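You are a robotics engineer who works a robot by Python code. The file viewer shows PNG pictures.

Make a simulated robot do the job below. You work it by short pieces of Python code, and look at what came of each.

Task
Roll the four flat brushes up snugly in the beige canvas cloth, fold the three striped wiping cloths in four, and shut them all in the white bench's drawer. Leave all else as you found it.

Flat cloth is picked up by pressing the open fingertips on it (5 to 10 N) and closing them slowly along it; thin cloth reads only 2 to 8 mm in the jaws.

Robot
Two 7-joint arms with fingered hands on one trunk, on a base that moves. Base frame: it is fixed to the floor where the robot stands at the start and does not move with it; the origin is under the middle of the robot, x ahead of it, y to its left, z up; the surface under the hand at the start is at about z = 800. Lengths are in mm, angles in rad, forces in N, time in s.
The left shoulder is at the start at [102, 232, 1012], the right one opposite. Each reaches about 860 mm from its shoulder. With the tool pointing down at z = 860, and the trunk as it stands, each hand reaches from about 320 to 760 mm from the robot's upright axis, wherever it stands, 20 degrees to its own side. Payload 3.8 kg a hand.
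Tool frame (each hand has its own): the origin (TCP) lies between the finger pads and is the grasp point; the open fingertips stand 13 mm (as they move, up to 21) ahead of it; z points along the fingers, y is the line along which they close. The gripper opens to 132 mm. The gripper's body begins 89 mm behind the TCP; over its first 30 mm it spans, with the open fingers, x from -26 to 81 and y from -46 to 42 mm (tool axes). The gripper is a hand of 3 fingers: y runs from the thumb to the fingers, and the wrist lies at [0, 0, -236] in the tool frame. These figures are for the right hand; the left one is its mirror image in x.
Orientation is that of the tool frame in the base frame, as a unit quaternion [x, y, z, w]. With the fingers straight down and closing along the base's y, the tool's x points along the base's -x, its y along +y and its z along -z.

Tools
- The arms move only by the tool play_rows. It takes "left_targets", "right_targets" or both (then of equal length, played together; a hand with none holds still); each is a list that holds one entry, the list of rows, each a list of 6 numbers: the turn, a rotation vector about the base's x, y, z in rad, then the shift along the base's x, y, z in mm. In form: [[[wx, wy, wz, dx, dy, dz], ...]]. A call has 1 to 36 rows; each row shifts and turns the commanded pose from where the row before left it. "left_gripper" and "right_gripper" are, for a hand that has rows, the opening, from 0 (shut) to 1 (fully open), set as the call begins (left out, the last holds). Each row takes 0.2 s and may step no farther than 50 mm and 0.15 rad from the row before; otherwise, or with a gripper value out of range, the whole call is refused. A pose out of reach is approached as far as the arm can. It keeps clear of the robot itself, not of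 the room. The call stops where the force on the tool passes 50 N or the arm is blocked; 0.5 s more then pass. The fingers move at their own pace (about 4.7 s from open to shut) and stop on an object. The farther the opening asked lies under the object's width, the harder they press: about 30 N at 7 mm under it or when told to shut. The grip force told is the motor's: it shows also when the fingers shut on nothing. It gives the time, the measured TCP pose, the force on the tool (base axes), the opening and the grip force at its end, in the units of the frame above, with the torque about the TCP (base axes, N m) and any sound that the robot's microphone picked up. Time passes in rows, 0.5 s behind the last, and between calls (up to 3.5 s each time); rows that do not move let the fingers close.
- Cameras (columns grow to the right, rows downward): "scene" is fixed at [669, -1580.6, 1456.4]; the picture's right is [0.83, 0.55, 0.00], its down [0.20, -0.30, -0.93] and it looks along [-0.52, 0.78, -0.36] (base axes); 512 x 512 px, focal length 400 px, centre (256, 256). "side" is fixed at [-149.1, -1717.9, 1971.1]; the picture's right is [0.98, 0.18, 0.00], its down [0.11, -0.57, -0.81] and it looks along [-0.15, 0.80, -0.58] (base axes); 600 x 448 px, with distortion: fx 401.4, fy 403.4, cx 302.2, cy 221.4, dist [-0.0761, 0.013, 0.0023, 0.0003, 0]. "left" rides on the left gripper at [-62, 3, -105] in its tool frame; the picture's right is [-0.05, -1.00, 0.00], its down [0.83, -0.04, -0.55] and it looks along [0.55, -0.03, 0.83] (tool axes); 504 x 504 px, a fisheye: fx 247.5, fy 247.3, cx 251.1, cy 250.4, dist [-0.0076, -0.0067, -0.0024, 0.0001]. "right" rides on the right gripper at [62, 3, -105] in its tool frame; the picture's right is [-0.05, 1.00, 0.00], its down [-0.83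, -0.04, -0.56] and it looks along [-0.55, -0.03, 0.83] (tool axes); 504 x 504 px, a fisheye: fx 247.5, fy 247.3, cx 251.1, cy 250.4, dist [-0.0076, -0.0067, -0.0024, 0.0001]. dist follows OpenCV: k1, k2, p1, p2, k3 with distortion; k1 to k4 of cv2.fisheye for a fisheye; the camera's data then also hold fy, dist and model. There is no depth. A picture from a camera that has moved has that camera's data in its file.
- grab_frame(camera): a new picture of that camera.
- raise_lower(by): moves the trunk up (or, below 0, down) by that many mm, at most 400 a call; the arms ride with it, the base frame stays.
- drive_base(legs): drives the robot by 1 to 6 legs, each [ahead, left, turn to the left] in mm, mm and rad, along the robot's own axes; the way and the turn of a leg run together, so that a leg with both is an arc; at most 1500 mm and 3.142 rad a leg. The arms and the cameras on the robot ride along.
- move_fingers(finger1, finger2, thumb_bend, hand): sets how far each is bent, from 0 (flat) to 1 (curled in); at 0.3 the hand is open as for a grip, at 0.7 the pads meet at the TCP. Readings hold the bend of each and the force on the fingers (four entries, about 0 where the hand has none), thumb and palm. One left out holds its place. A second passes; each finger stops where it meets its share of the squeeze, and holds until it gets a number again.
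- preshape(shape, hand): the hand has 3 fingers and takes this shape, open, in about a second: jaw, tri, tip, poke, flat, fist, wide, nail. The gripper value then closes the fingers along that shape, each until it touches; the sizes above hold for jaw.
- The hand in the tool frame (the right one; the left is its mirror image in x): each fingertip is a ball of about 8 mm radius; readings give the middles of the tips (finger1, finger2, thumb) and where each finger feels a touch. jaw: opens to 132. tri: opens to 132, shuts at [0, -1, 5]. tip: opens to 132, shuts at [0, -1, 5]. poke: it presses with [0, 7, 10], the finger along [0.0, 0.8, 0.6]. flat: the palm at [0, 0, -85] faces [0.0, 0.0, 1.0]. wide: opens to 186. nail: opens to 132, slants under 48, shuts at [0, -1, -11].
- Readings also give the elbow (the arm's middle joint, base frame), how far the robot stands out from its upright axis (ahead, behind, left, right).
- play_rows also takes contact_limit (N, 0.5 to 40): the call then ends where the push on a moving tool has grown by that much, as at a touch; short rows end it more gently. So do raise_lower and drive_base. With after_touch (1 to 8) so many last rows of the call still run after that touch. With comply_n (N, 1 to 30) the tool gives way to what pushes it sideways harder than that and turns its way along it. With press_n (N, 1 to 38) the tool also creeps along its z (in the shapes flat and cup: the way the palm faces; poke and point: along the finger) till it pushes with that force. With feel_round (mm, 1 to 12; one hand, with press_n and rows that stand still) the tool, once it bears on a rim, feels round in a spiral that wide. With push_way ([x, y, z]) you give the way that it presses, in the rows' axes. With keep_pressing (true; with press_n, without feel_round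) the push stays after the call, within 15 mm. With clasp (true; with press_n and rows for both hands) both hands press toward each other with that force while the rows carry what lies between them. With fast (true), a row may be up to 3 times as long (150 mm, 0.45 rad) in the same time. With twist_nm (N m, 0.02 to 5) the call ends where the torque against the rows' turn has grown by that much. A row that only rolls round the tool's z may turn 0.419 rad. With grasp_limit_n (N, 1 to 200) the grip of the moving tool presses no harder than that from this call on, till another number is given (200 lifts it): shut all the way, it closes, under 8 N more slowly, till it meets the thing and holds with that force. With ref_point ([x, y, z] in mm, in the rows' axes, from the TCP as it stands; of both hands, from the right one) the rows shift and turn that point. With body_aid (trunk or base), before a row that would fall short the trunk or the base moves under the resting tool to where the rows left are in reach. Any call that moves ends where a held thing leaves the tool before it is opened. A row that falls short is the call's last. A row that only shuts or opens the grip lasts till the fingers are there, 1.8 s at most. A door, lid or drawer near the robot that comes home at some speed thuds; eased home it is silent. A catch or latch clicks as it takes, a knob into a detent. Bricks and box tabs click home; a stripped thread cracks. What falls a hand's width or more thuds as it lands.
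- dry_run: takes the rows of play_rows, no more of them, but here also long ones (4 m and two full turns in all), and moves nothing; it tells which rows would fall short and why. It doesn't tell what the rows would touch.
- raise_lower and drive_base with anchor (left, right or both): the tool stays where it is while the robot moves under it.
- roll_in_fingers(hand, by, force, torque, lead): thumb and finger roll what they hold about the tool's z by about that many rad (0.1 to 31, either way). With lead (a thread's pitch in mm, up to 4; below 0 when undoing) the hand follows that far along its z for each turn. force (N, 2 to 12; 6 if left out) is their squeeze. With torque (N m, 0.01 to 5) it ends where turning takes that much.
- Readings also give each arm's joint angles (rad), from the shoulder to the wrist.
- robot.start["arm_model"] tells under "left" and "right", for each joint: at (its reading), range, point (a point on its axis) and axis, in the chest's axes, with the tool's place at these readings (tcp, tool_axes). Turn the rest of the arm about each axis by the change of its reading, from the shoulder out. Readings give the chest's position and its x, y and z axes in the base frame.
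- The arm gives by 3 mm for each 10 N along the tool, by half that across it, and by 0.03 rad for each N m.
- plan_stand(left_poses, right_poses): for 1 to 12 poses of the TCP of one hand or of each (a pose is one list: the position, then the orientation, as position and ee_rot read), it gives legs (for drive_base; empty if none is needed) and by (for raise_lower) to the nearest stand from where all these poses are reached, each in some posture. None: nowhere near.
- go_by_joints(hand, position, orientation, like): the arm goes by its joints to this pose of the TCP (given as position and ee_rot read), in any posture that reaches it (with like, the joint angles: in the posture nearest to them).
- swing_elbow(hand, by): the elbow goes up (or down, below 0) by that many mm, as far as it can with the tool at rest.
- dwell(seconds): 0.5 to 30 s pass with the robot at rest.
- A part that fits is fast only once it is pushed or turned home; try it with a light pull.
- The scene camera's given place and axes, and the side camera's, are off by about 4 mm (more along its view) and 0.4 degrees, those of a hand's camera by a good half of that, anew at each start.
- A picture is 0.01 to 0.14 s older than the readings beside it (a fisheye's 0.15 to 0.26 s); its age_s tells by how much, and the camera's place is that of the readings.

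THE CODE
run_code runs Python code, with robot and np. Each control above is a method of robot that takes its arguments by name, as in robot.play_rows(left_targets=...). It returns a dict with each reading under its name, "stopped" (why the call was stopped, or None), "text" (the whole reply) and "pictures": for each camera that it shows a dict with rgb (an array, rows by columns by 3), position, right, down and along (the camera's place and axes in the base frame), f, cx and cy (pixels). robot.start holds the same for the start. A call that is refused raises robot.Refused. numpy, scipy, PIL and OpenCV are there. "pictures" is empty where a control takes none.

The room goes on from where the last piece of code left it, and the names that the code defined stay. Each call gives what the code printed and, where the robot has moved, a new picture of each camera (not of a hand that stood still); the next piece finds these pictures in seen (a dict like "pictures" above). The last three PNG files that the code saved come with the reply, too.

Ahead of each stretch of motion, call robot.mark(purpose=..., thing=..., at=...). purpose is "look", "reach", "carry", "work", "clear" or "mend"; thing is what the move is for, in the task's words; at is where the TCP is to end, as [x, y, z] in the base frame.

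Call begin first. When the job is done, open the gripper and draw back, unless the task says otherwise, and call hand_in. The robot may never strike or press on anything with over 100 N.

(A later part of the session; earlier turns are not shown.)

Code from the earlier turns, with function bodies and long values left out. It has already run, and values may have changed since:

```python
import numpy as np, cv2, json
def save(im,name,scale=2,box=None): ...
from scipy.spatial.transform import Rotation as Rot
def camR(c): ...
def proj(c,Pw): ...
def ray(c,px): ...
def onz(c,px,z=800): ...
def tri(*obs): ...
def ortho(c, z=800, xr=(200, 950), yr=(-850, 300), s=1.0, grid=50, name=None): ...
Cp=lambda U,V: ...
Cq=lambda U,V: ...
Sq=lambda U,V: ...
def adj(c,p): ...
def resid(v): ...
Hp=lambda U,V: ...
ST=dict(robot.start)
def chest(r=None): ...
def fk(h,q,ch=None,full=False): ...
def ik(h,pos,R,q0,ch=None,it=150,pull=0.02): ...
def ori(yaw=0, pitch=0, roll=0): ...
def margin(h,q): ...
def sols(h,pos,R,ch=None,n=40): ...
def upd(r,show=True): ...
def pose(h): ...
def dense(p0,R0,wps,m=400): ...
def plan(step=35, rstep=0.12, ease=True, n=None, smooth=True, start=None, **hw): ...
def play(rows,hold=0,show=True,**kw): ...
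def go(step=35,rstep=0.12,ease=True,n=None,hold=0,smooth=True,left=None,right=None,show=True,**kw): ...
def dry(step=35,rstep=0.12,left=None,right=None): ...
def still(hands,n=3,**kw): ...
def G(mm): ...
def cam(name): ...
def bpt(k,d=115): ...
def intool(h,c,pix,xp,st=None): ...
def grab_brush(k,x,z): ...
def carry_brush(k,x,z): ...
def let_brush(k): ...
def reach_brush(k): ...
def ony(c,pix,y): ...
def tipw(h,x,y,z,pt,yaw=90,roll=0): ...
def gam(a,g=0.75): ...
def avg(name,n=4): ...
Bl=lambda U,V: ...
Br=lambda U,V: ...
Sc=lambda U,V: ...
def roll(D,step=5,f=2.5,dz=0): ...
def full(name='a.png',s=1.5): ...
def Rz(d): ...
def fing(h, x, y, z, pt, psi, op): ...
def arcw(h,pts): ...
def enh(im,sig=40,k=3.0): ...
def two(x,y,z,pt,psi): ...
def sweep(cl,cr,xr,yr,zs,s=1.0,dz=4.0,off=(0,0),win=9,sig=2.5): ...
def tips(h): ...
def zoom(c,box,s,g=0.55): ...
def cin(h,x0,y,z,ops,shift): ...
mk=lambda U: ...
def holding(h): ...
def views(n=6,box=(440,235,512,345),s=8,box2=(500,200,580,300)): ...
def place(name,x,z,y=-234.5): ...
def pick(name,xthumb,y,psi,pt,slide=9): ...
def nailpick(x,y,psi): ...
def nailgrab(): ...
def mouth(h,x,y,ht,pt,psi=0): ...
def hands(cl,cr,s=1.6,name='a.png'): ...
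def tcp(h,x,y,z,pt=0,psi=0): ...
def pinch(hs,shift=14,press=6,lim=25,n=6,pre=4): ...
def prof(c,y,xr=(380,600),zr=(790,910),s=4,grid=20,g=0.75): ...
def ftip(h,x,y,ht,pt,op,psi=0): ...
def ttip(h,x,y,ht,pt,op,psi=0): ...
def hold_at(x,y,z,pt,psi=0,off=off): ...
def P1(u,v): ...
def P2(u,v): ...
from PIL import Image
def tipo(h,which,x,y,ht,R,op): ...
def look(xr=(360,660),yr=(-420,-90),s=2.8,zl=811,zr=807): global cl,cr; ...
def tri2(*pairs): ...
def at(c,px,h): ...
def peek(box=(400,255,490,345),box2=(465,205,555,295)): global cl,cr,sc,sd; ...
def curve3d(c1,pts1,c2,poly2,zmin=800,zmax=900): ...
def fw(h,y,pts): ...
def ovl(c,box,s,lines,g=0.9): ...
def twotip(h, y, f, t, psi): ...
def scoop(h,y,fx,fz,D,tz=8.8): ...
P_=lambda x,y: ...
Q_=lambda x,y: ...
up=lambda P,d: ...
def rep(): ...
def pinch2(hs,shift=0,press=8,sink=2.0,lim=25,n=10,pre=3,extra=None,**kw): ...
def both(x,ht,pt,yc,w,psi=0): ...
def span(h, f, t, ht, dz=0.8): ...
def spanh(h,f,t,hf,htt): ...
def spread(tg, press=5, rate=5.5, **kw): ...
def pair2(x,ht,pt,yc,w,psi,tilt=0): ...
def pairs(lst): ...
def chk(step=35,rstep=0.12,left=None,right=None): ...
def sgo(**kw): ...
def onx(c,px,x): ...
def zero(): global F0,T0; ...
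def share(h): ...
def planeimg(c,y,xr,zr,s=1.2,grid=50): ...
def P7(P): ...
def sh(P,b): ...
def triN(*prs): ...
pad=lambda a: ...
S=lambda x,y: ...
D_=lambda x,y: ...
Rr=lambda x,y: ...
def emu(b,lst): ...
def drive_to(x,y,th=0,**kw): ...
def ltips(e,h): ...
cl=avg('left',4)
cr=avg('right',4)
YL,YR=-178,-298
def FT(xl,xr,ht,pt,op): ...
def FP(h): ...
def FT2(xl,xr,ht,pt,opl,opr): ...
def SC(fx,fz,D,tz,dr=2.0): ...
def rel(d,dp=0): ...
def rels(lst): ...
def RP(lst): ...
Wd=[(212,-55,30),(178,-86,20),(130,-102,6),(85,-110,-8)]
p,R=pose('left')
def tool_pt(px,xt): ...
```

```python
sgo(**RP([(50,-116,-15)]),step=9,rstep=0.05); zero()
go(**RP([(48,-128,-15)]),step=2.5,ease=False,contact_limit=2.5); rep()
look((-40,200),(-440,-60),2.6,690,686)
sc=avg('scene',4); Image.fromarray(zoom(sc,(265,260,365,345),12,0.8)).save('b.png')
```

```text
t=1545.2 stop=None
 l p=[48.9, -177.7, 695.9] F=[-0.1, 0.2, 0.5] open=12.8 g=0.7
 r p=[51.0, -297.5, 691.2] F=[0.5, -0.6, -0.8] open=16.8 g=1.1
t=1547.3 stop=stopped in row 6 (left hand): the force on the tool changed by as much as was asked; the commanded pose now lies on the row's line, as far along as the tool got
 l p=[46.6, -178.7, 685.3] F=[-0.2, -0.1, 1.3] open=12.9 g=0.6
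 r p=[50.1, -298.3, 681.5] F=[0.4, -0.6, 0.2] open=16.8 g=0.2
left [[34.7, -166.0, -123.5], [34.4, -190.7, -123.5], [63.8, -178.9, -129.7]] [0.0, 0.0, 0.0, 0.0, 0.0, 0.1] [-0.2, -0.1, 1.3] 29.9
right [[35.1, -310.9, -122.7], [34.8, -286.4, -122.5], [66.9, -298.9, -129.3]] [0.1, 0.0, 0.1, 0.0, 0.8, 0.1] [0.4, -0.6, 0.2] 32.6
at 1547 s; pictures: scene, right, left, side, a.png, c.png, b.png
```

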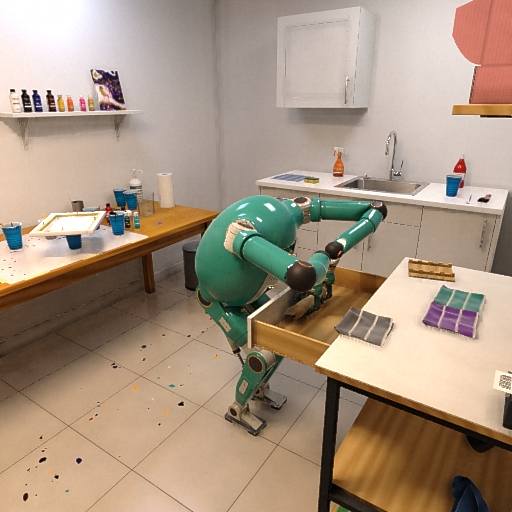

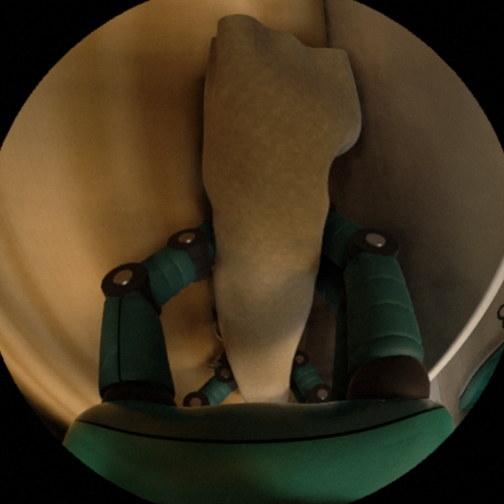

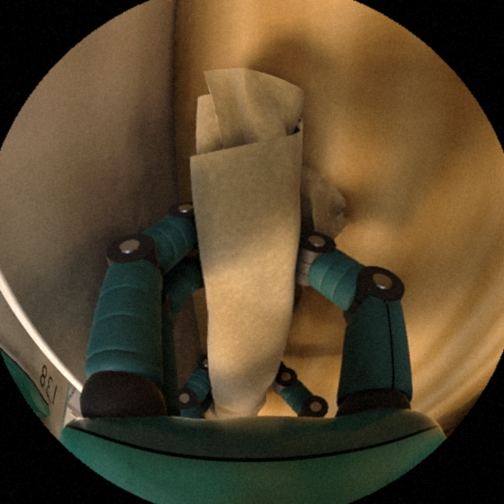

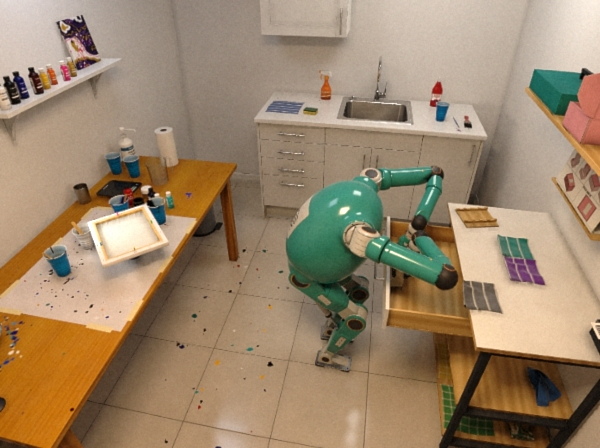

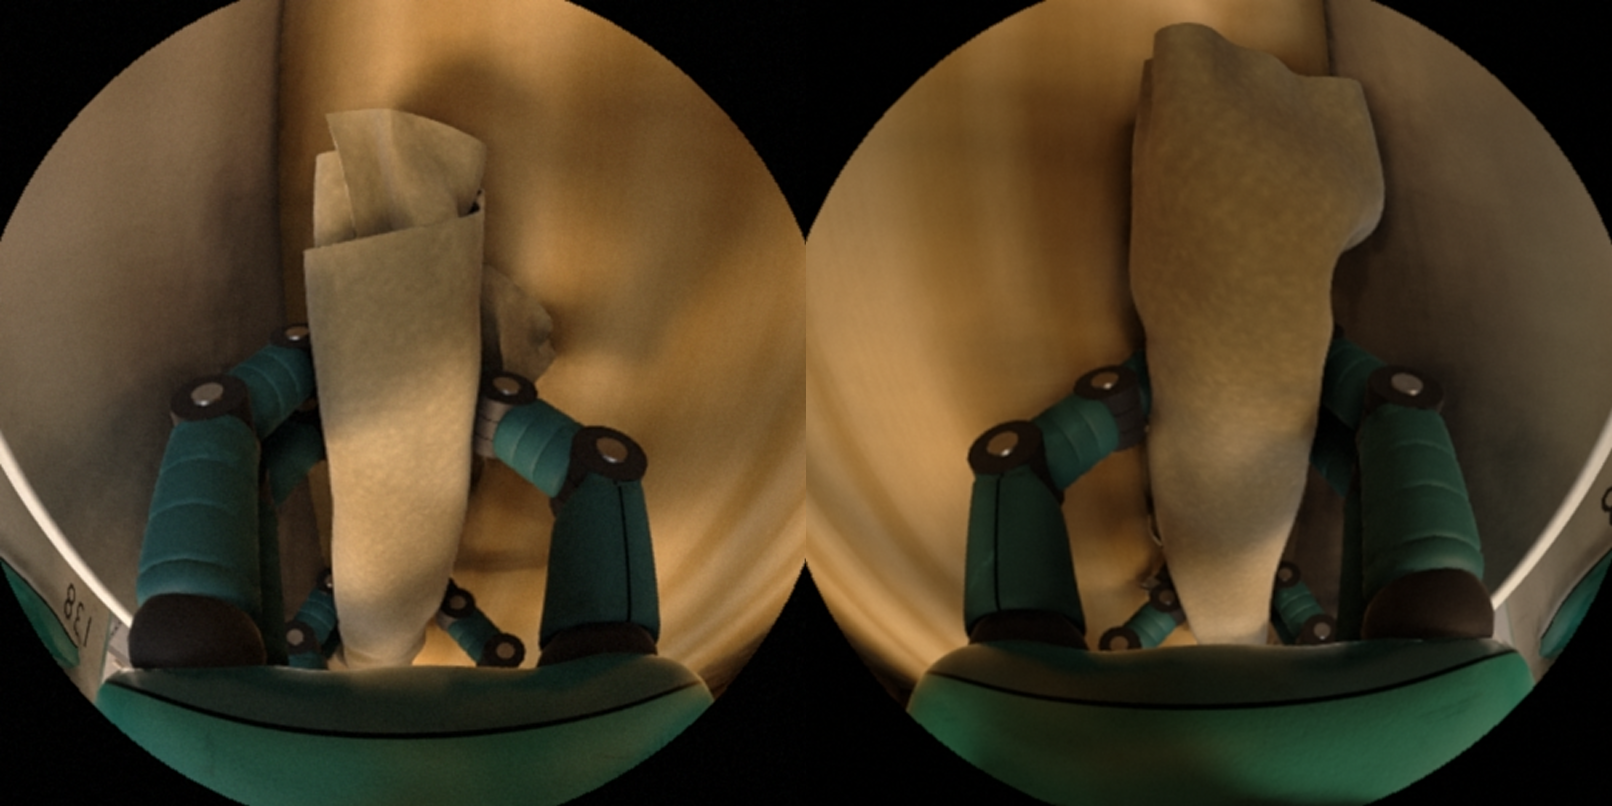

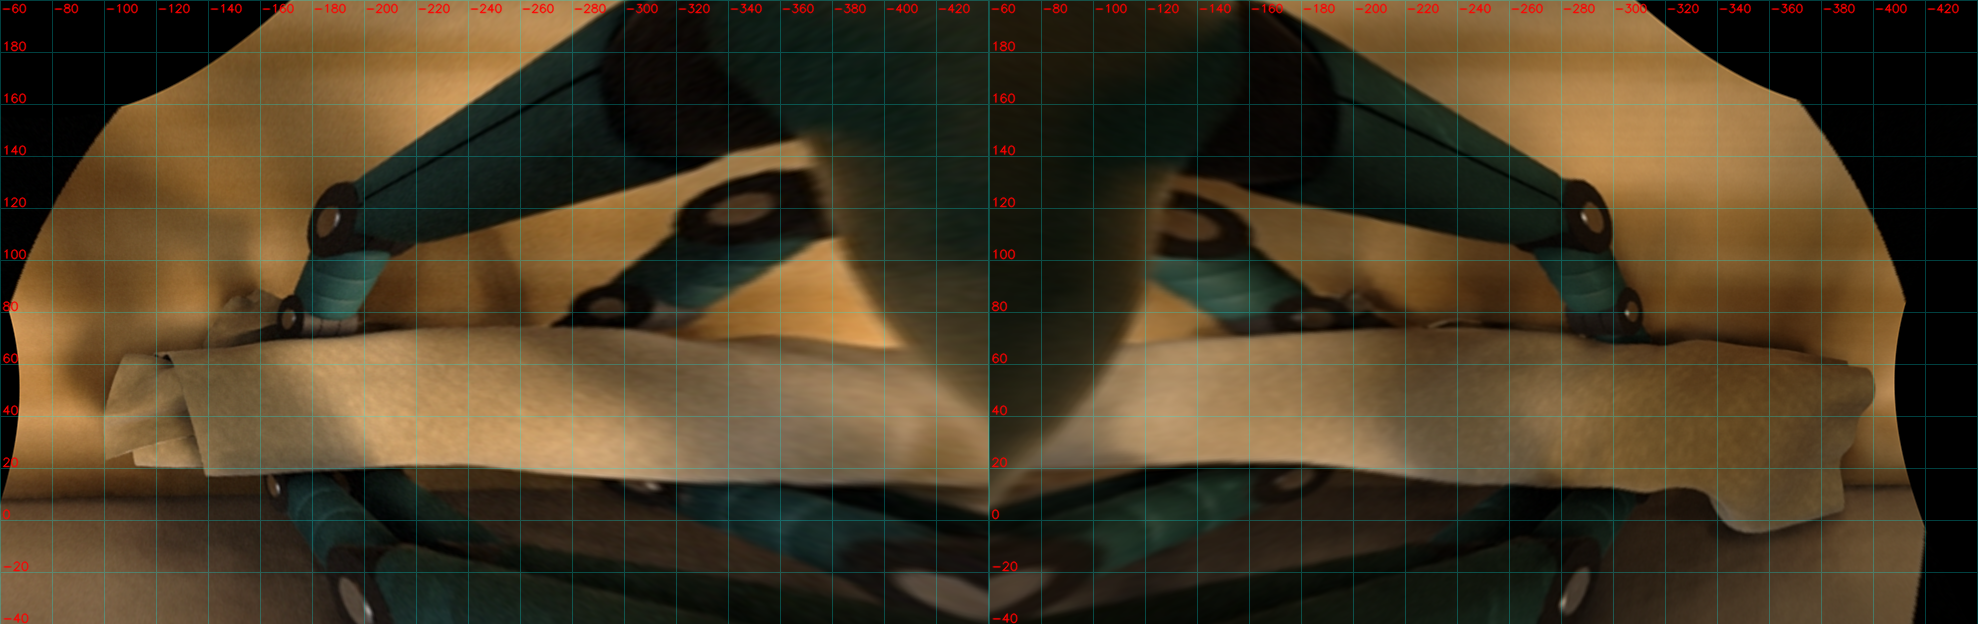

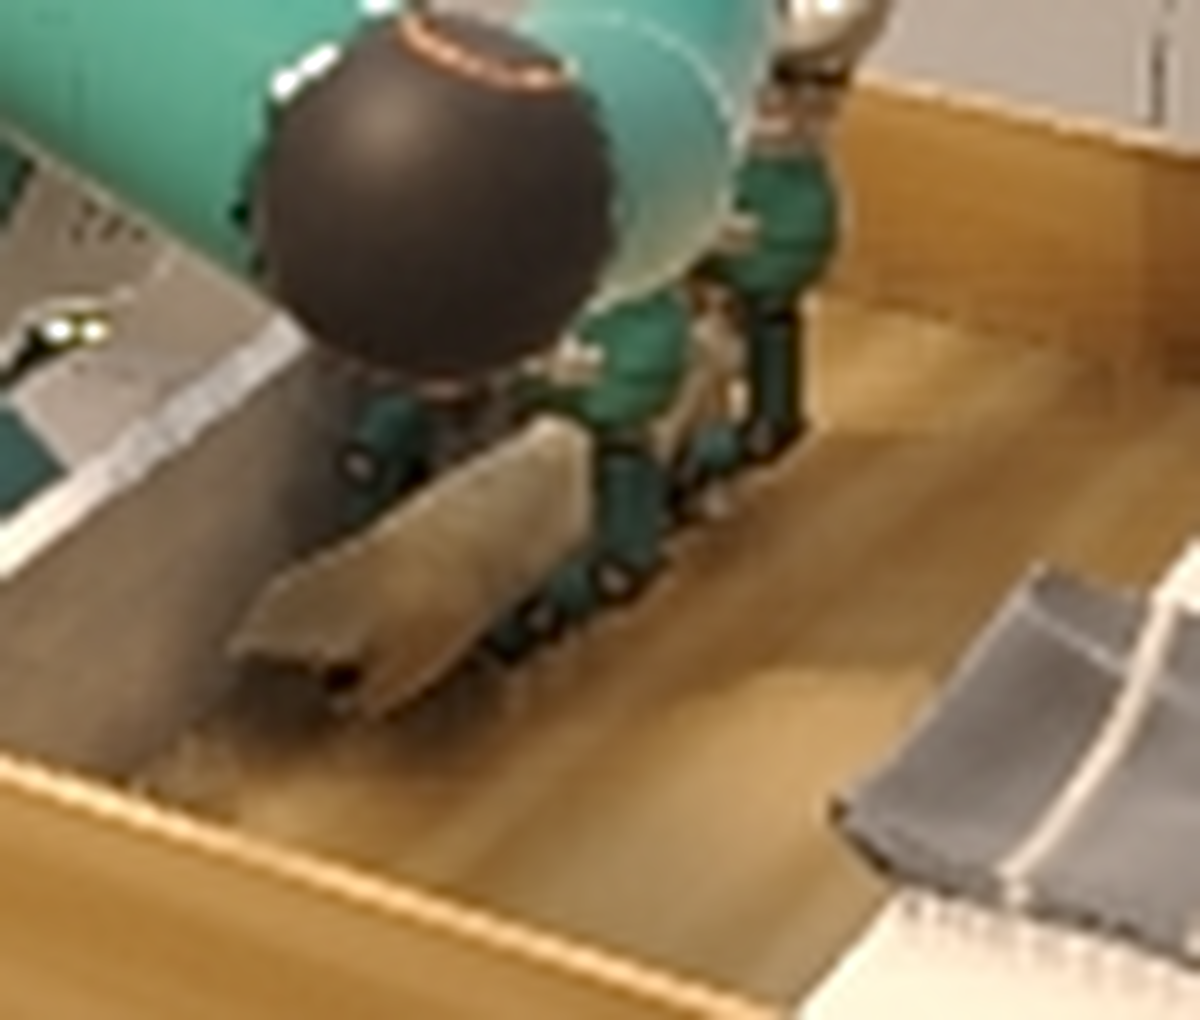

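```python
FLR=-138.5
for p in (10,7,4):
    print(p,chk(**RP([(66,FLR+13,p),(77,FLR+17,p),(80,FLR+80,p-5)])))
print(ST['left_joint angles'],ST['right_joint angles'],ST['chest position'],ST['left_elbow'],ST['right_elbow'])
```

```text
10 True
7 True
4 True
[2.108, 0.859, -1.705, 2.297, -1.494, 1.159, 1.819] [1.908, 0.864, -1.503, 2.297, 1.567, -1.342, -1.302] [-178.6, -239.7, 996.6] [176.2, 91.9, 1018.1] [172.2, -585.0, 964.9]
at 1547 s; pictures: scene, side
```

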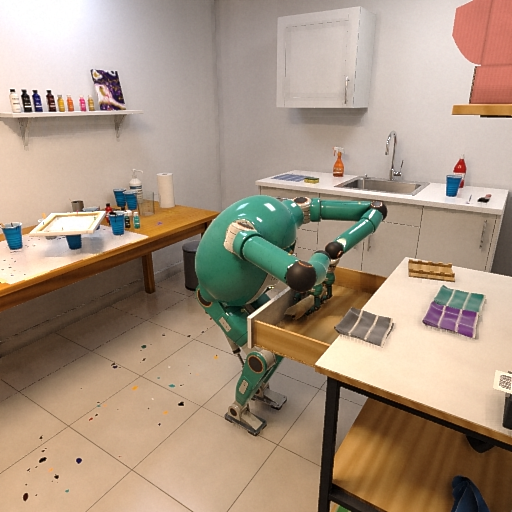

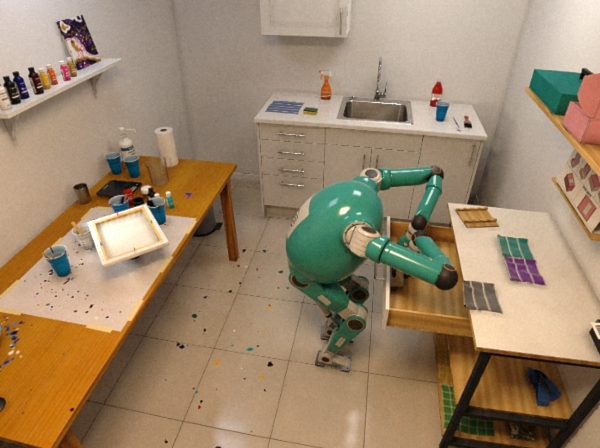

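```python
go(**RP([(56,FLR+14,-3),(65,FLR+13.5,9)]),step=5,rstep=0.07); rep()
look((-40,200),(-440,-60),2.6,690,686); ia=np.array(Image.open('c.png'))
robot.mark(purpose='clear',thing='roll of brushes in the canvas cloth',at=[80,-238,760])
go(**RP([(77,FLR+17.5,9)]),n=8,ease=False,hold=1,left_gripper=G(62),right_gripper=G(62)); rep()
look((-40,200),(-440,-60),2.6,684,680)
Image.fromarray(np.vstack([ia,np.array(Image.open('c.png'))])).save('c.png')
sc=avg('scene',4); Image.fromarray(zoom(sc,(265,260,365,345),12,0.8)).save('b.png')
```

```text
t=1549.4 stop=None
 l p=[60.5, -177.6, 686.6] F=[-1.1, -0.2, 0.2] open=12.8 g=0.7
 r p=[63.1, -298.8, 682.8] F=[-0.3, 0.0, -0.8] open=16.8 g=0.6
left [[50.8, -164.9, -128.1], [50.5, -189.6, -128.1], [79.9, -177.8, -121.9]] [0.0, 0.1, 0.1, 0.1, 0.1, 0.1] [-1.1, -0.2, 0.2] 29.9
right [[49.9, -311.4, -127.4], [49.6, -286.9, -127.2], [83.2, -298.9, -120.3]] [0.0, 0.1, 0.1, 0.1, 0.0, 0.0] [-0.3, 0.0, -0.8] 34.1
t=1551.9 stop=None
 l p=[73.4, -178.4, 690.7] F=[-0.5, 0.5, 0.5] open=61.7 g=0.0
 r p=[76.1, -297.3, 686.4] F=[-0.2, -0.8, -0.3] open=62.6 g=0.0
left [[38.2, -166.0, -128.3], [38.4, -190.0, -126.9], [116.9, -179.2, -113.9]] [0.0, 0.0, 0.0, 0.0, 0.0, 0.1] [-0.5, 0.5, 0.5] 79.8
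right [[37.6, -309.6, -128.4], [38.1, -285.0, -127.9], [115.8, -297.4, -113.3]] [0.1, 0.0, 0.0, 0.0, 0.1, 0.0] [-0.2, -0.8, -0.3] 79.3
at 1552 s; pictures: scene, right, left, side, a.png, c.png, b.png
```

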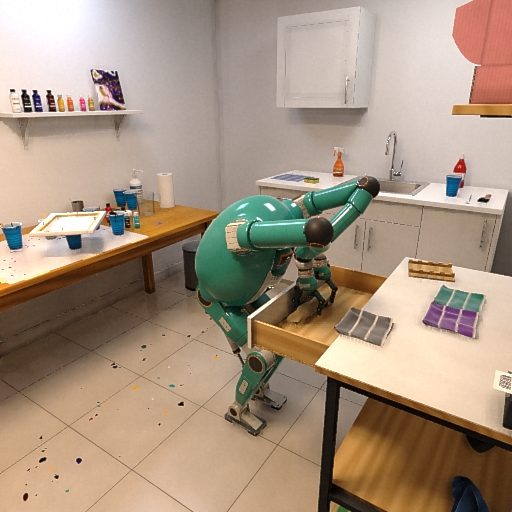

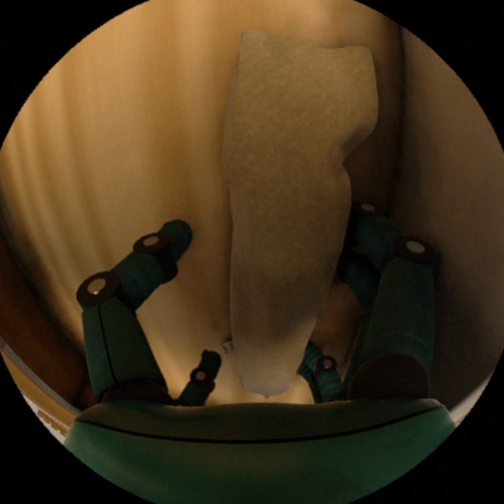

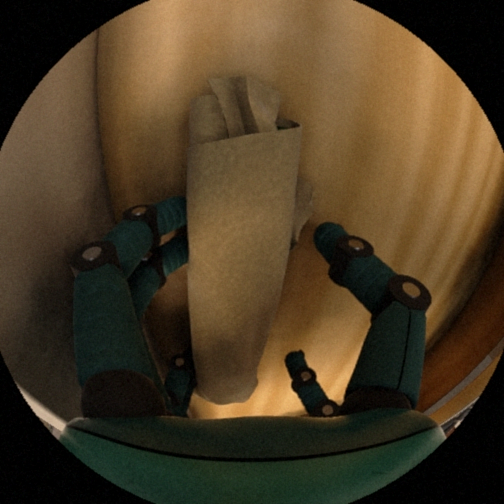

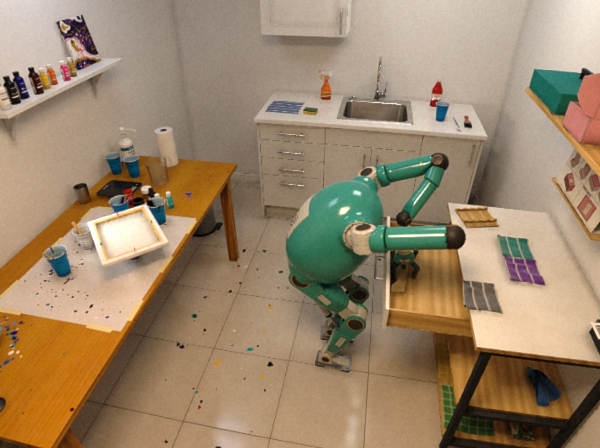

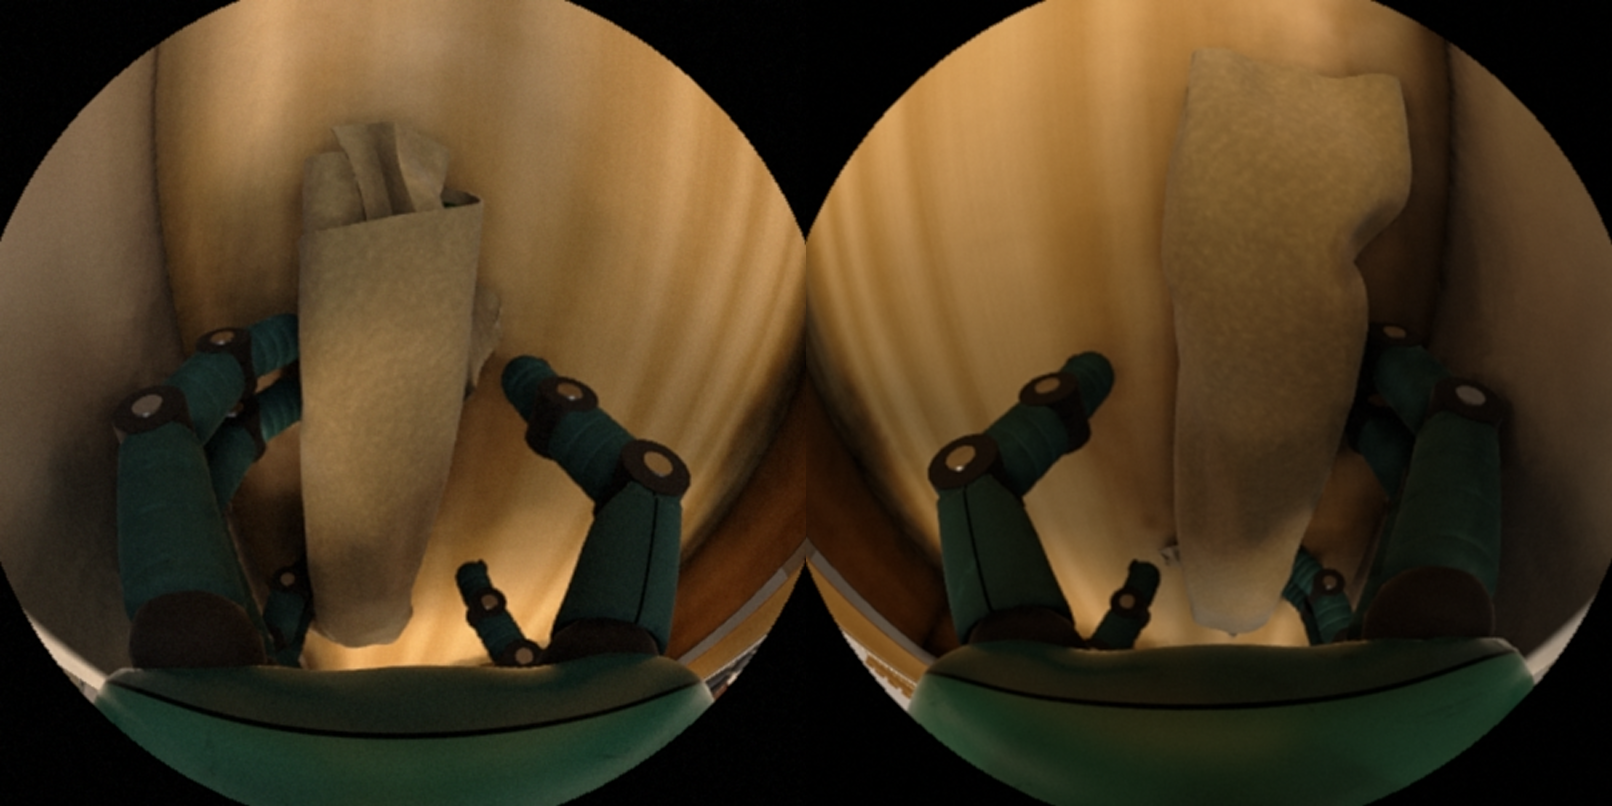

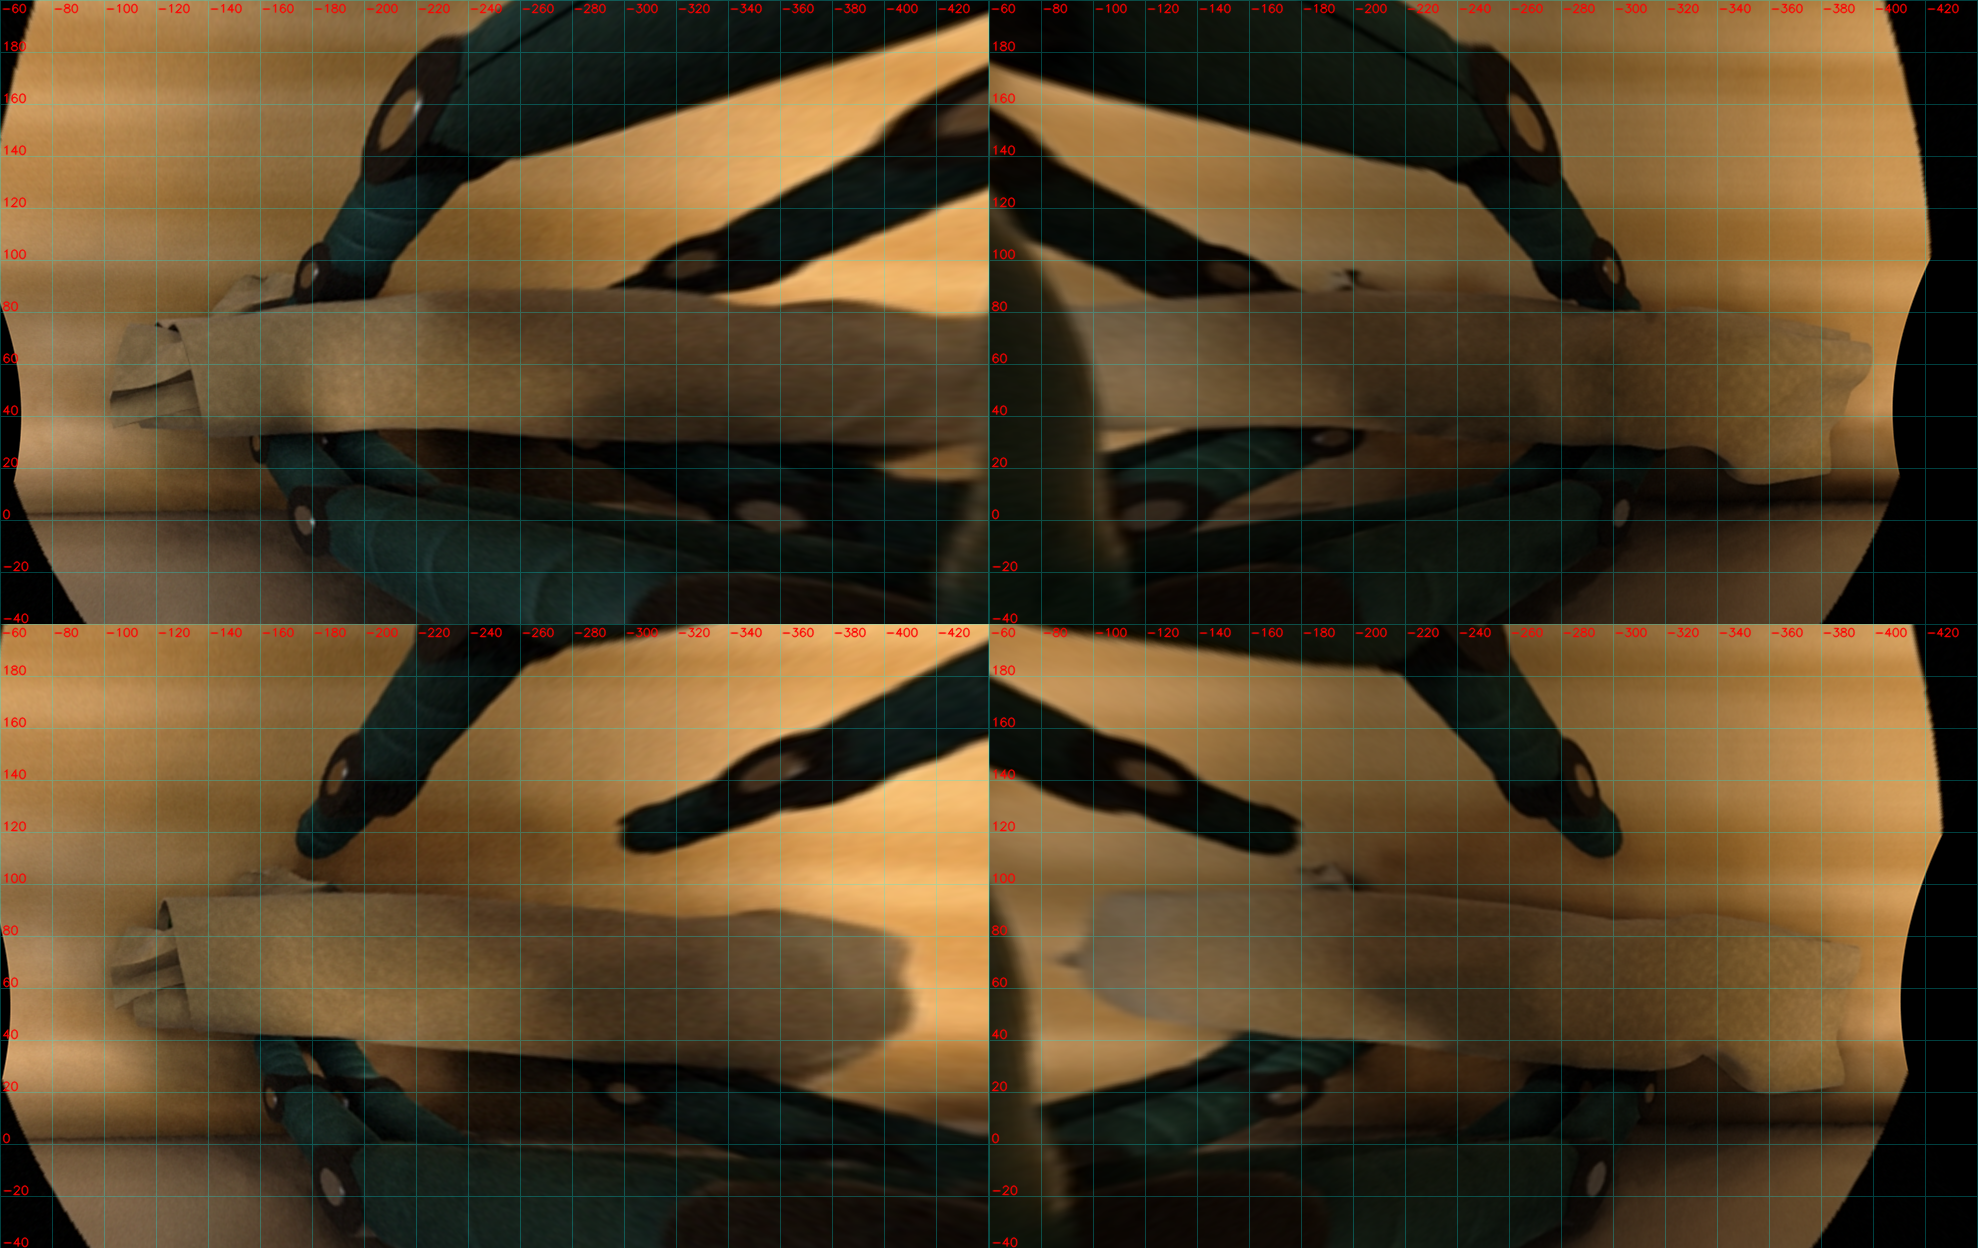

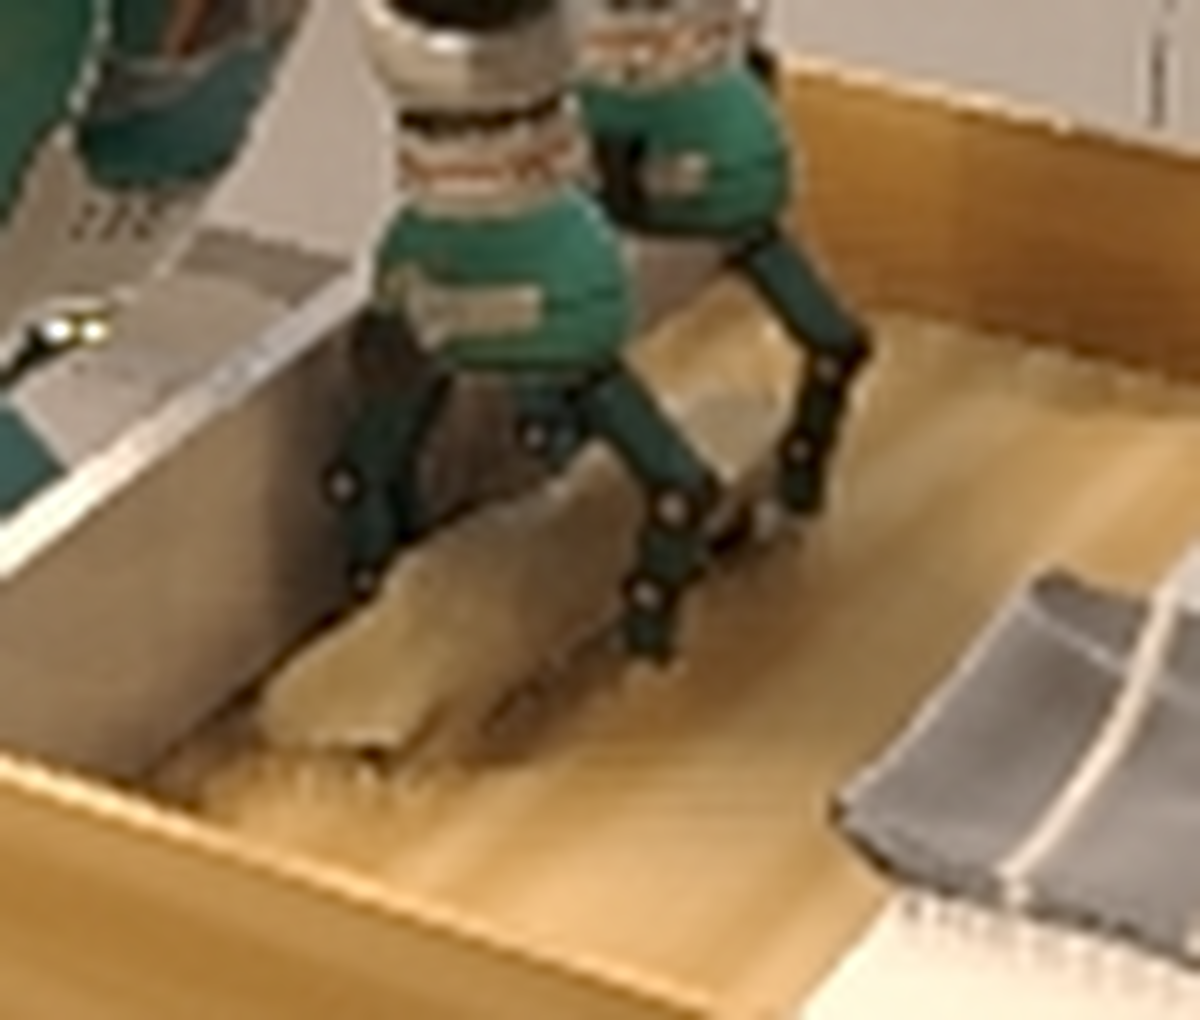

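```python
def FT3(x,ht,pt,op): return ftip('left',x,YL,ht,pt,op),ftip('right',x+1,YR,ht,pt+0.6,op)
W=[FT3(20,-126,-1,84)]
go(left=[w[0] for w in W],right=[w[1] for w in W],n=5,ease=False,left_gripper=G(84),right_gripper=G(84)); rep()
W=[FT3(19,-110,-3,84),FT3(22,-80,-3,84),FT3(45,-50,0,84)]
sgo(left=[w[0] for w in W],right=[w[1] for w in W],step=11); rep()
look((-40,200),(-440,-60),2.6,684,680)
sc=avg('scene',4); Image.fromarray(zoom(sc,(265,260,365,345),12,0.8)).save('b.png')
```

```text
t=1553.3 stop=None
 l p=[67.6, -178.8, 684.8] F=[-0.5, 0.0, 0.4] open=82.6 g=0.1
 r p=[70.9, -298.0, 682.1] F=[0.1, -0.6, -0.3] open=81.1 g=0.1
left [[21.3, -167.1, -126.8], [20.5, -191.1, -126.5], [121.5, -178.2, -126.6]] [0.0, 0.0, 0.0, 0.0, 0.0, 0.1] [-0.5, 0.0, 0.4] 100.6
right [[20.9, -309.5, -125.3], [20.4, -286.0, -125.3], [122.0, -297.6, -124.8]] [0.1, 0.0, 0.0, 0.0, 0.0, 0.0] [0.1, -0.6, -0.3] 101.3
t=1555.9 stop=None
 l p=[92.1, -177.1, 761.8] F=[-0.1, 0.1, 0.6] open=82.6 g=0.2
 r p=[96.0, -298.1, 758.3] F=[0.2, -0.8, -0.2] open=81.1 g=0.0
left [[46.0, -165.2, -50.8], [45.1, -189.2, -50.6], [146.1, -176.6, -48.6]] [0.1, 0.0, 0.0, 0.0, 0.1, 0.1] [-0.1, 0.1, 0.6] 100.6
right [[46.0, -309.2, -49.5], [45.7, -285.7, -49.6], [147.1, -298.2, -48.1]] [0.1, 0.0, 0.1, 0.1, 0.1, 0.1] [0.2, -0.8, -0.2] 101.3
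at 1556 s; pictures: scene, right, left, side, a.png, c.png, b.png
```

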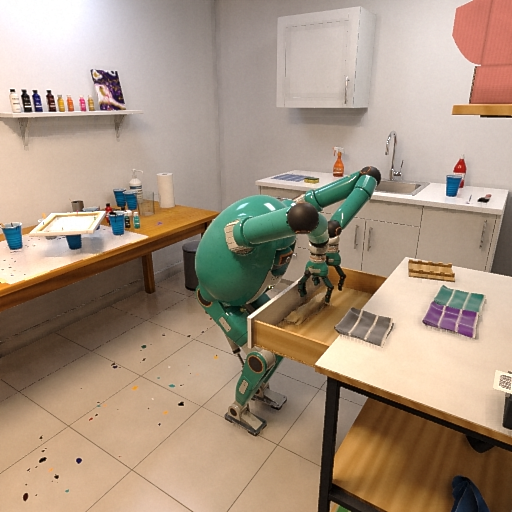

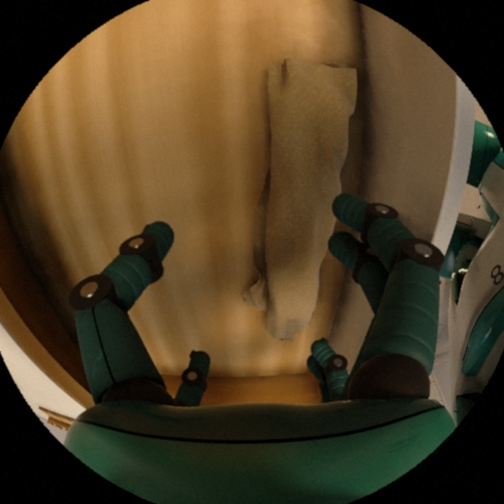

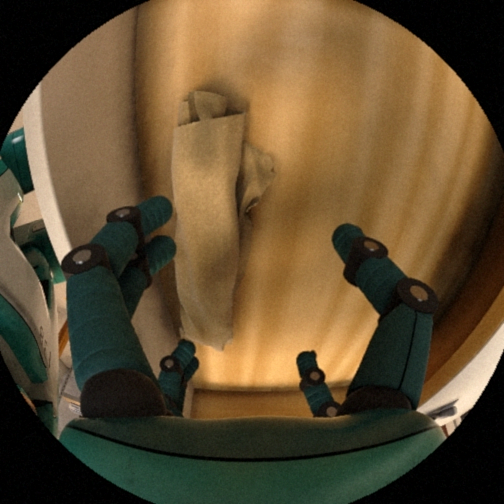

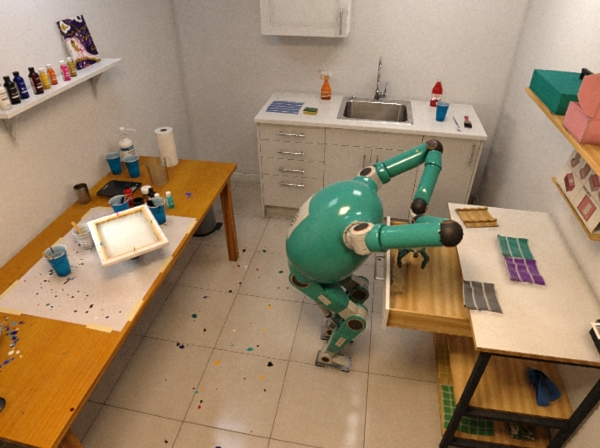

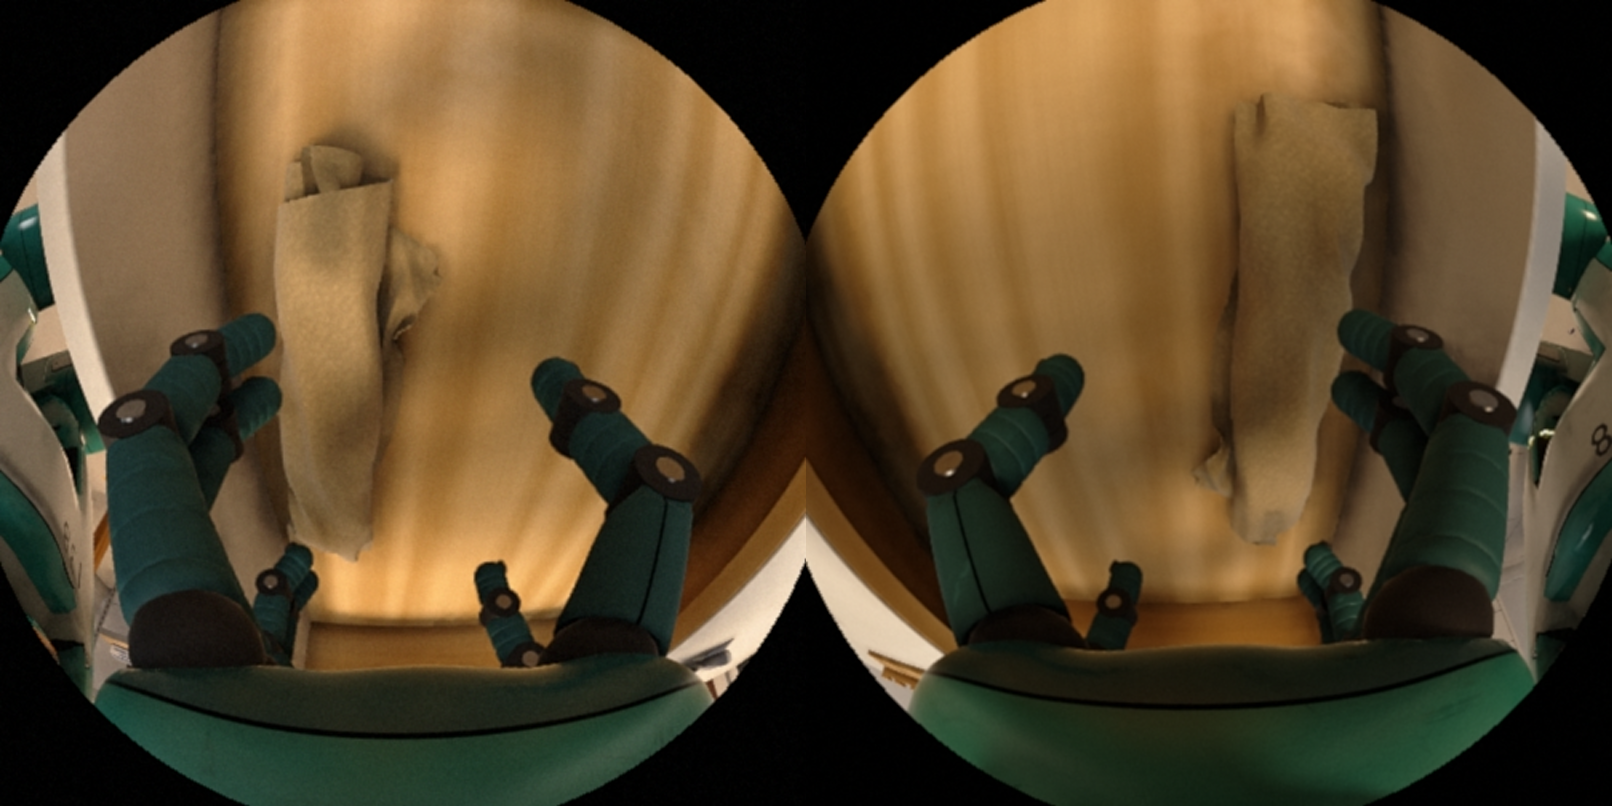

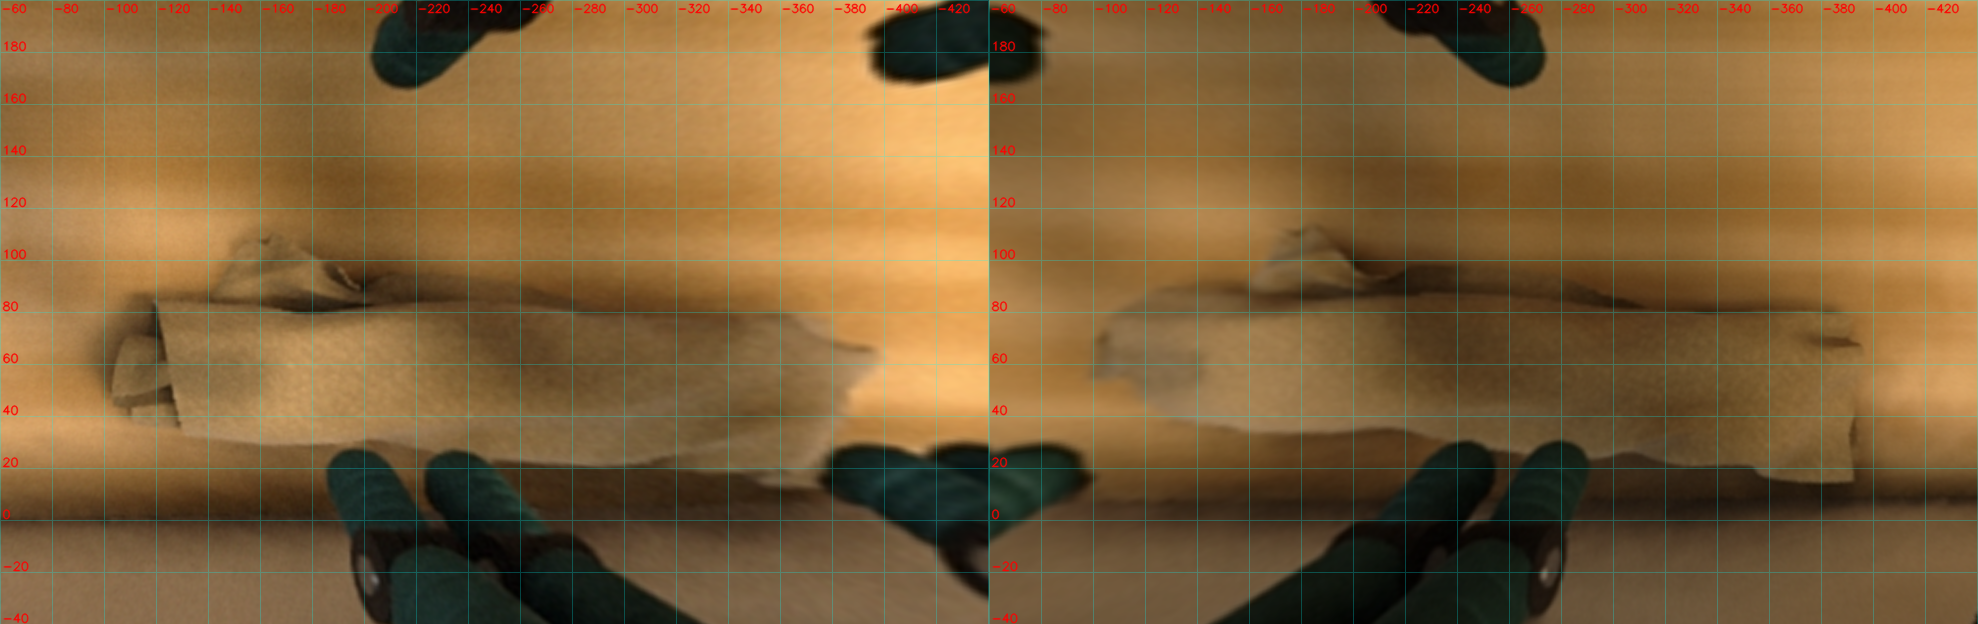

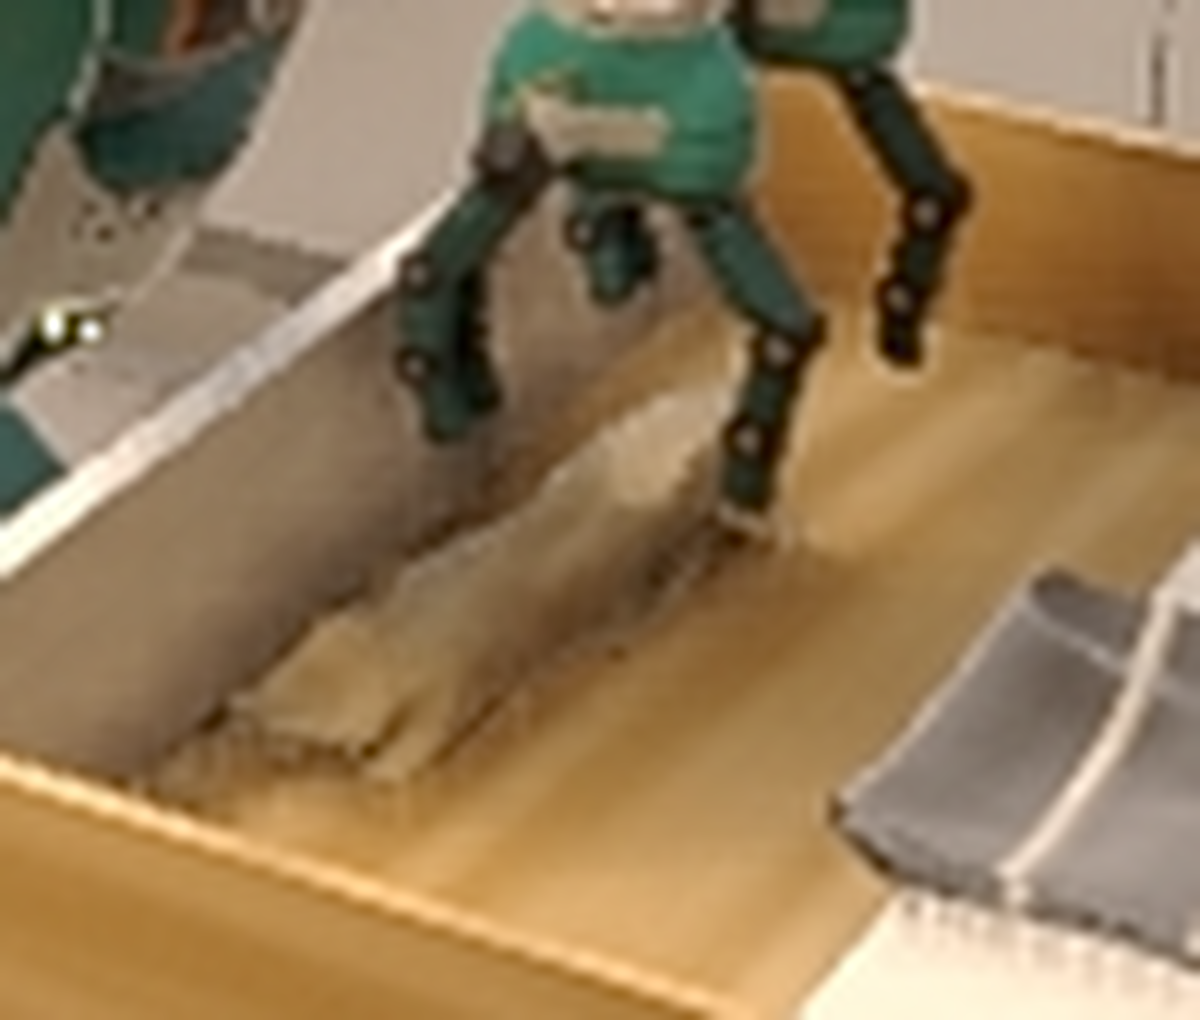

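```python
def RT(h,pt,t): return ori(90,pt+(0.6 if h=='right' else 0))@Rot.from_euler('y',t if h=='left' else -t,degrees=True).as_matrix()
def PT(which,x,ht,pt,yc,op=0,w=92,t=5,dx=0):
    return {h:tipo(h,which,x+s*dx,yc+s*w/2,ht,RT(h,pt,t),op) for h,s in(('left',1),('right',-1))}
def WP(lst): return dict(left=[a['left'] for a in lst],right=[a['right'] for a in lst])
robot.mark(purpose='reach',thing='grey striped wiping cloth',at=[295,-497,808])
W=[PT('m',150,-15,18,-300,w=116,t=2),PT('m',220,15,42,-440,w=100,t=5),PT('t',288,38,52,-497,44)]
sgo(**WP(W),step=30,left_gripper=G(44),right_gripper=G(44)); rep()
look((240,460),(-620,-370),3.6,812,808)
sc=avg('scene',4); Image.fromarray(zoom(sc,(305,270,405,355),12,1.0)).save('b.png')
```

```text
DRY: left hand would fall short: row 6, 7, 8, 9, 10, 11 (row 6: the arm would meet the other arm; short by 31.0 mm and 0.07 rad; no clear posture reaches the last pose from here; it does with the base 100.0 mm ahead and 0.0 to the left; it does with the tool turned by [0.209, -0.367, 0.314] rad about the base axes; with body_aid the robot looks for a place from which the rows are in reach)
right hand w
Traceback (most recent call last):
  File "code463", line 7, in <module>
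    sgo(**WP(W),step=30,left_gripper=G(44),right_gripper=G(44)); rep()
    ~~~^^^^^^^^^^^^^^^^^^^^^^^^^^^^^^^^^^^^^^^^^^^^^^^^^^^^^^^^
  File "code388", line 9, in sgo
    if not chk(left=kw.get('left'),right=kw.get('right')): raise RuntimeError('out of reach')
                                                           ^^^^^^^^^^^^^^^^^^^^^^^^^^^^^^^^^^
RuntimeError: out of reach
at 1556 s; pictures: scene, side
```

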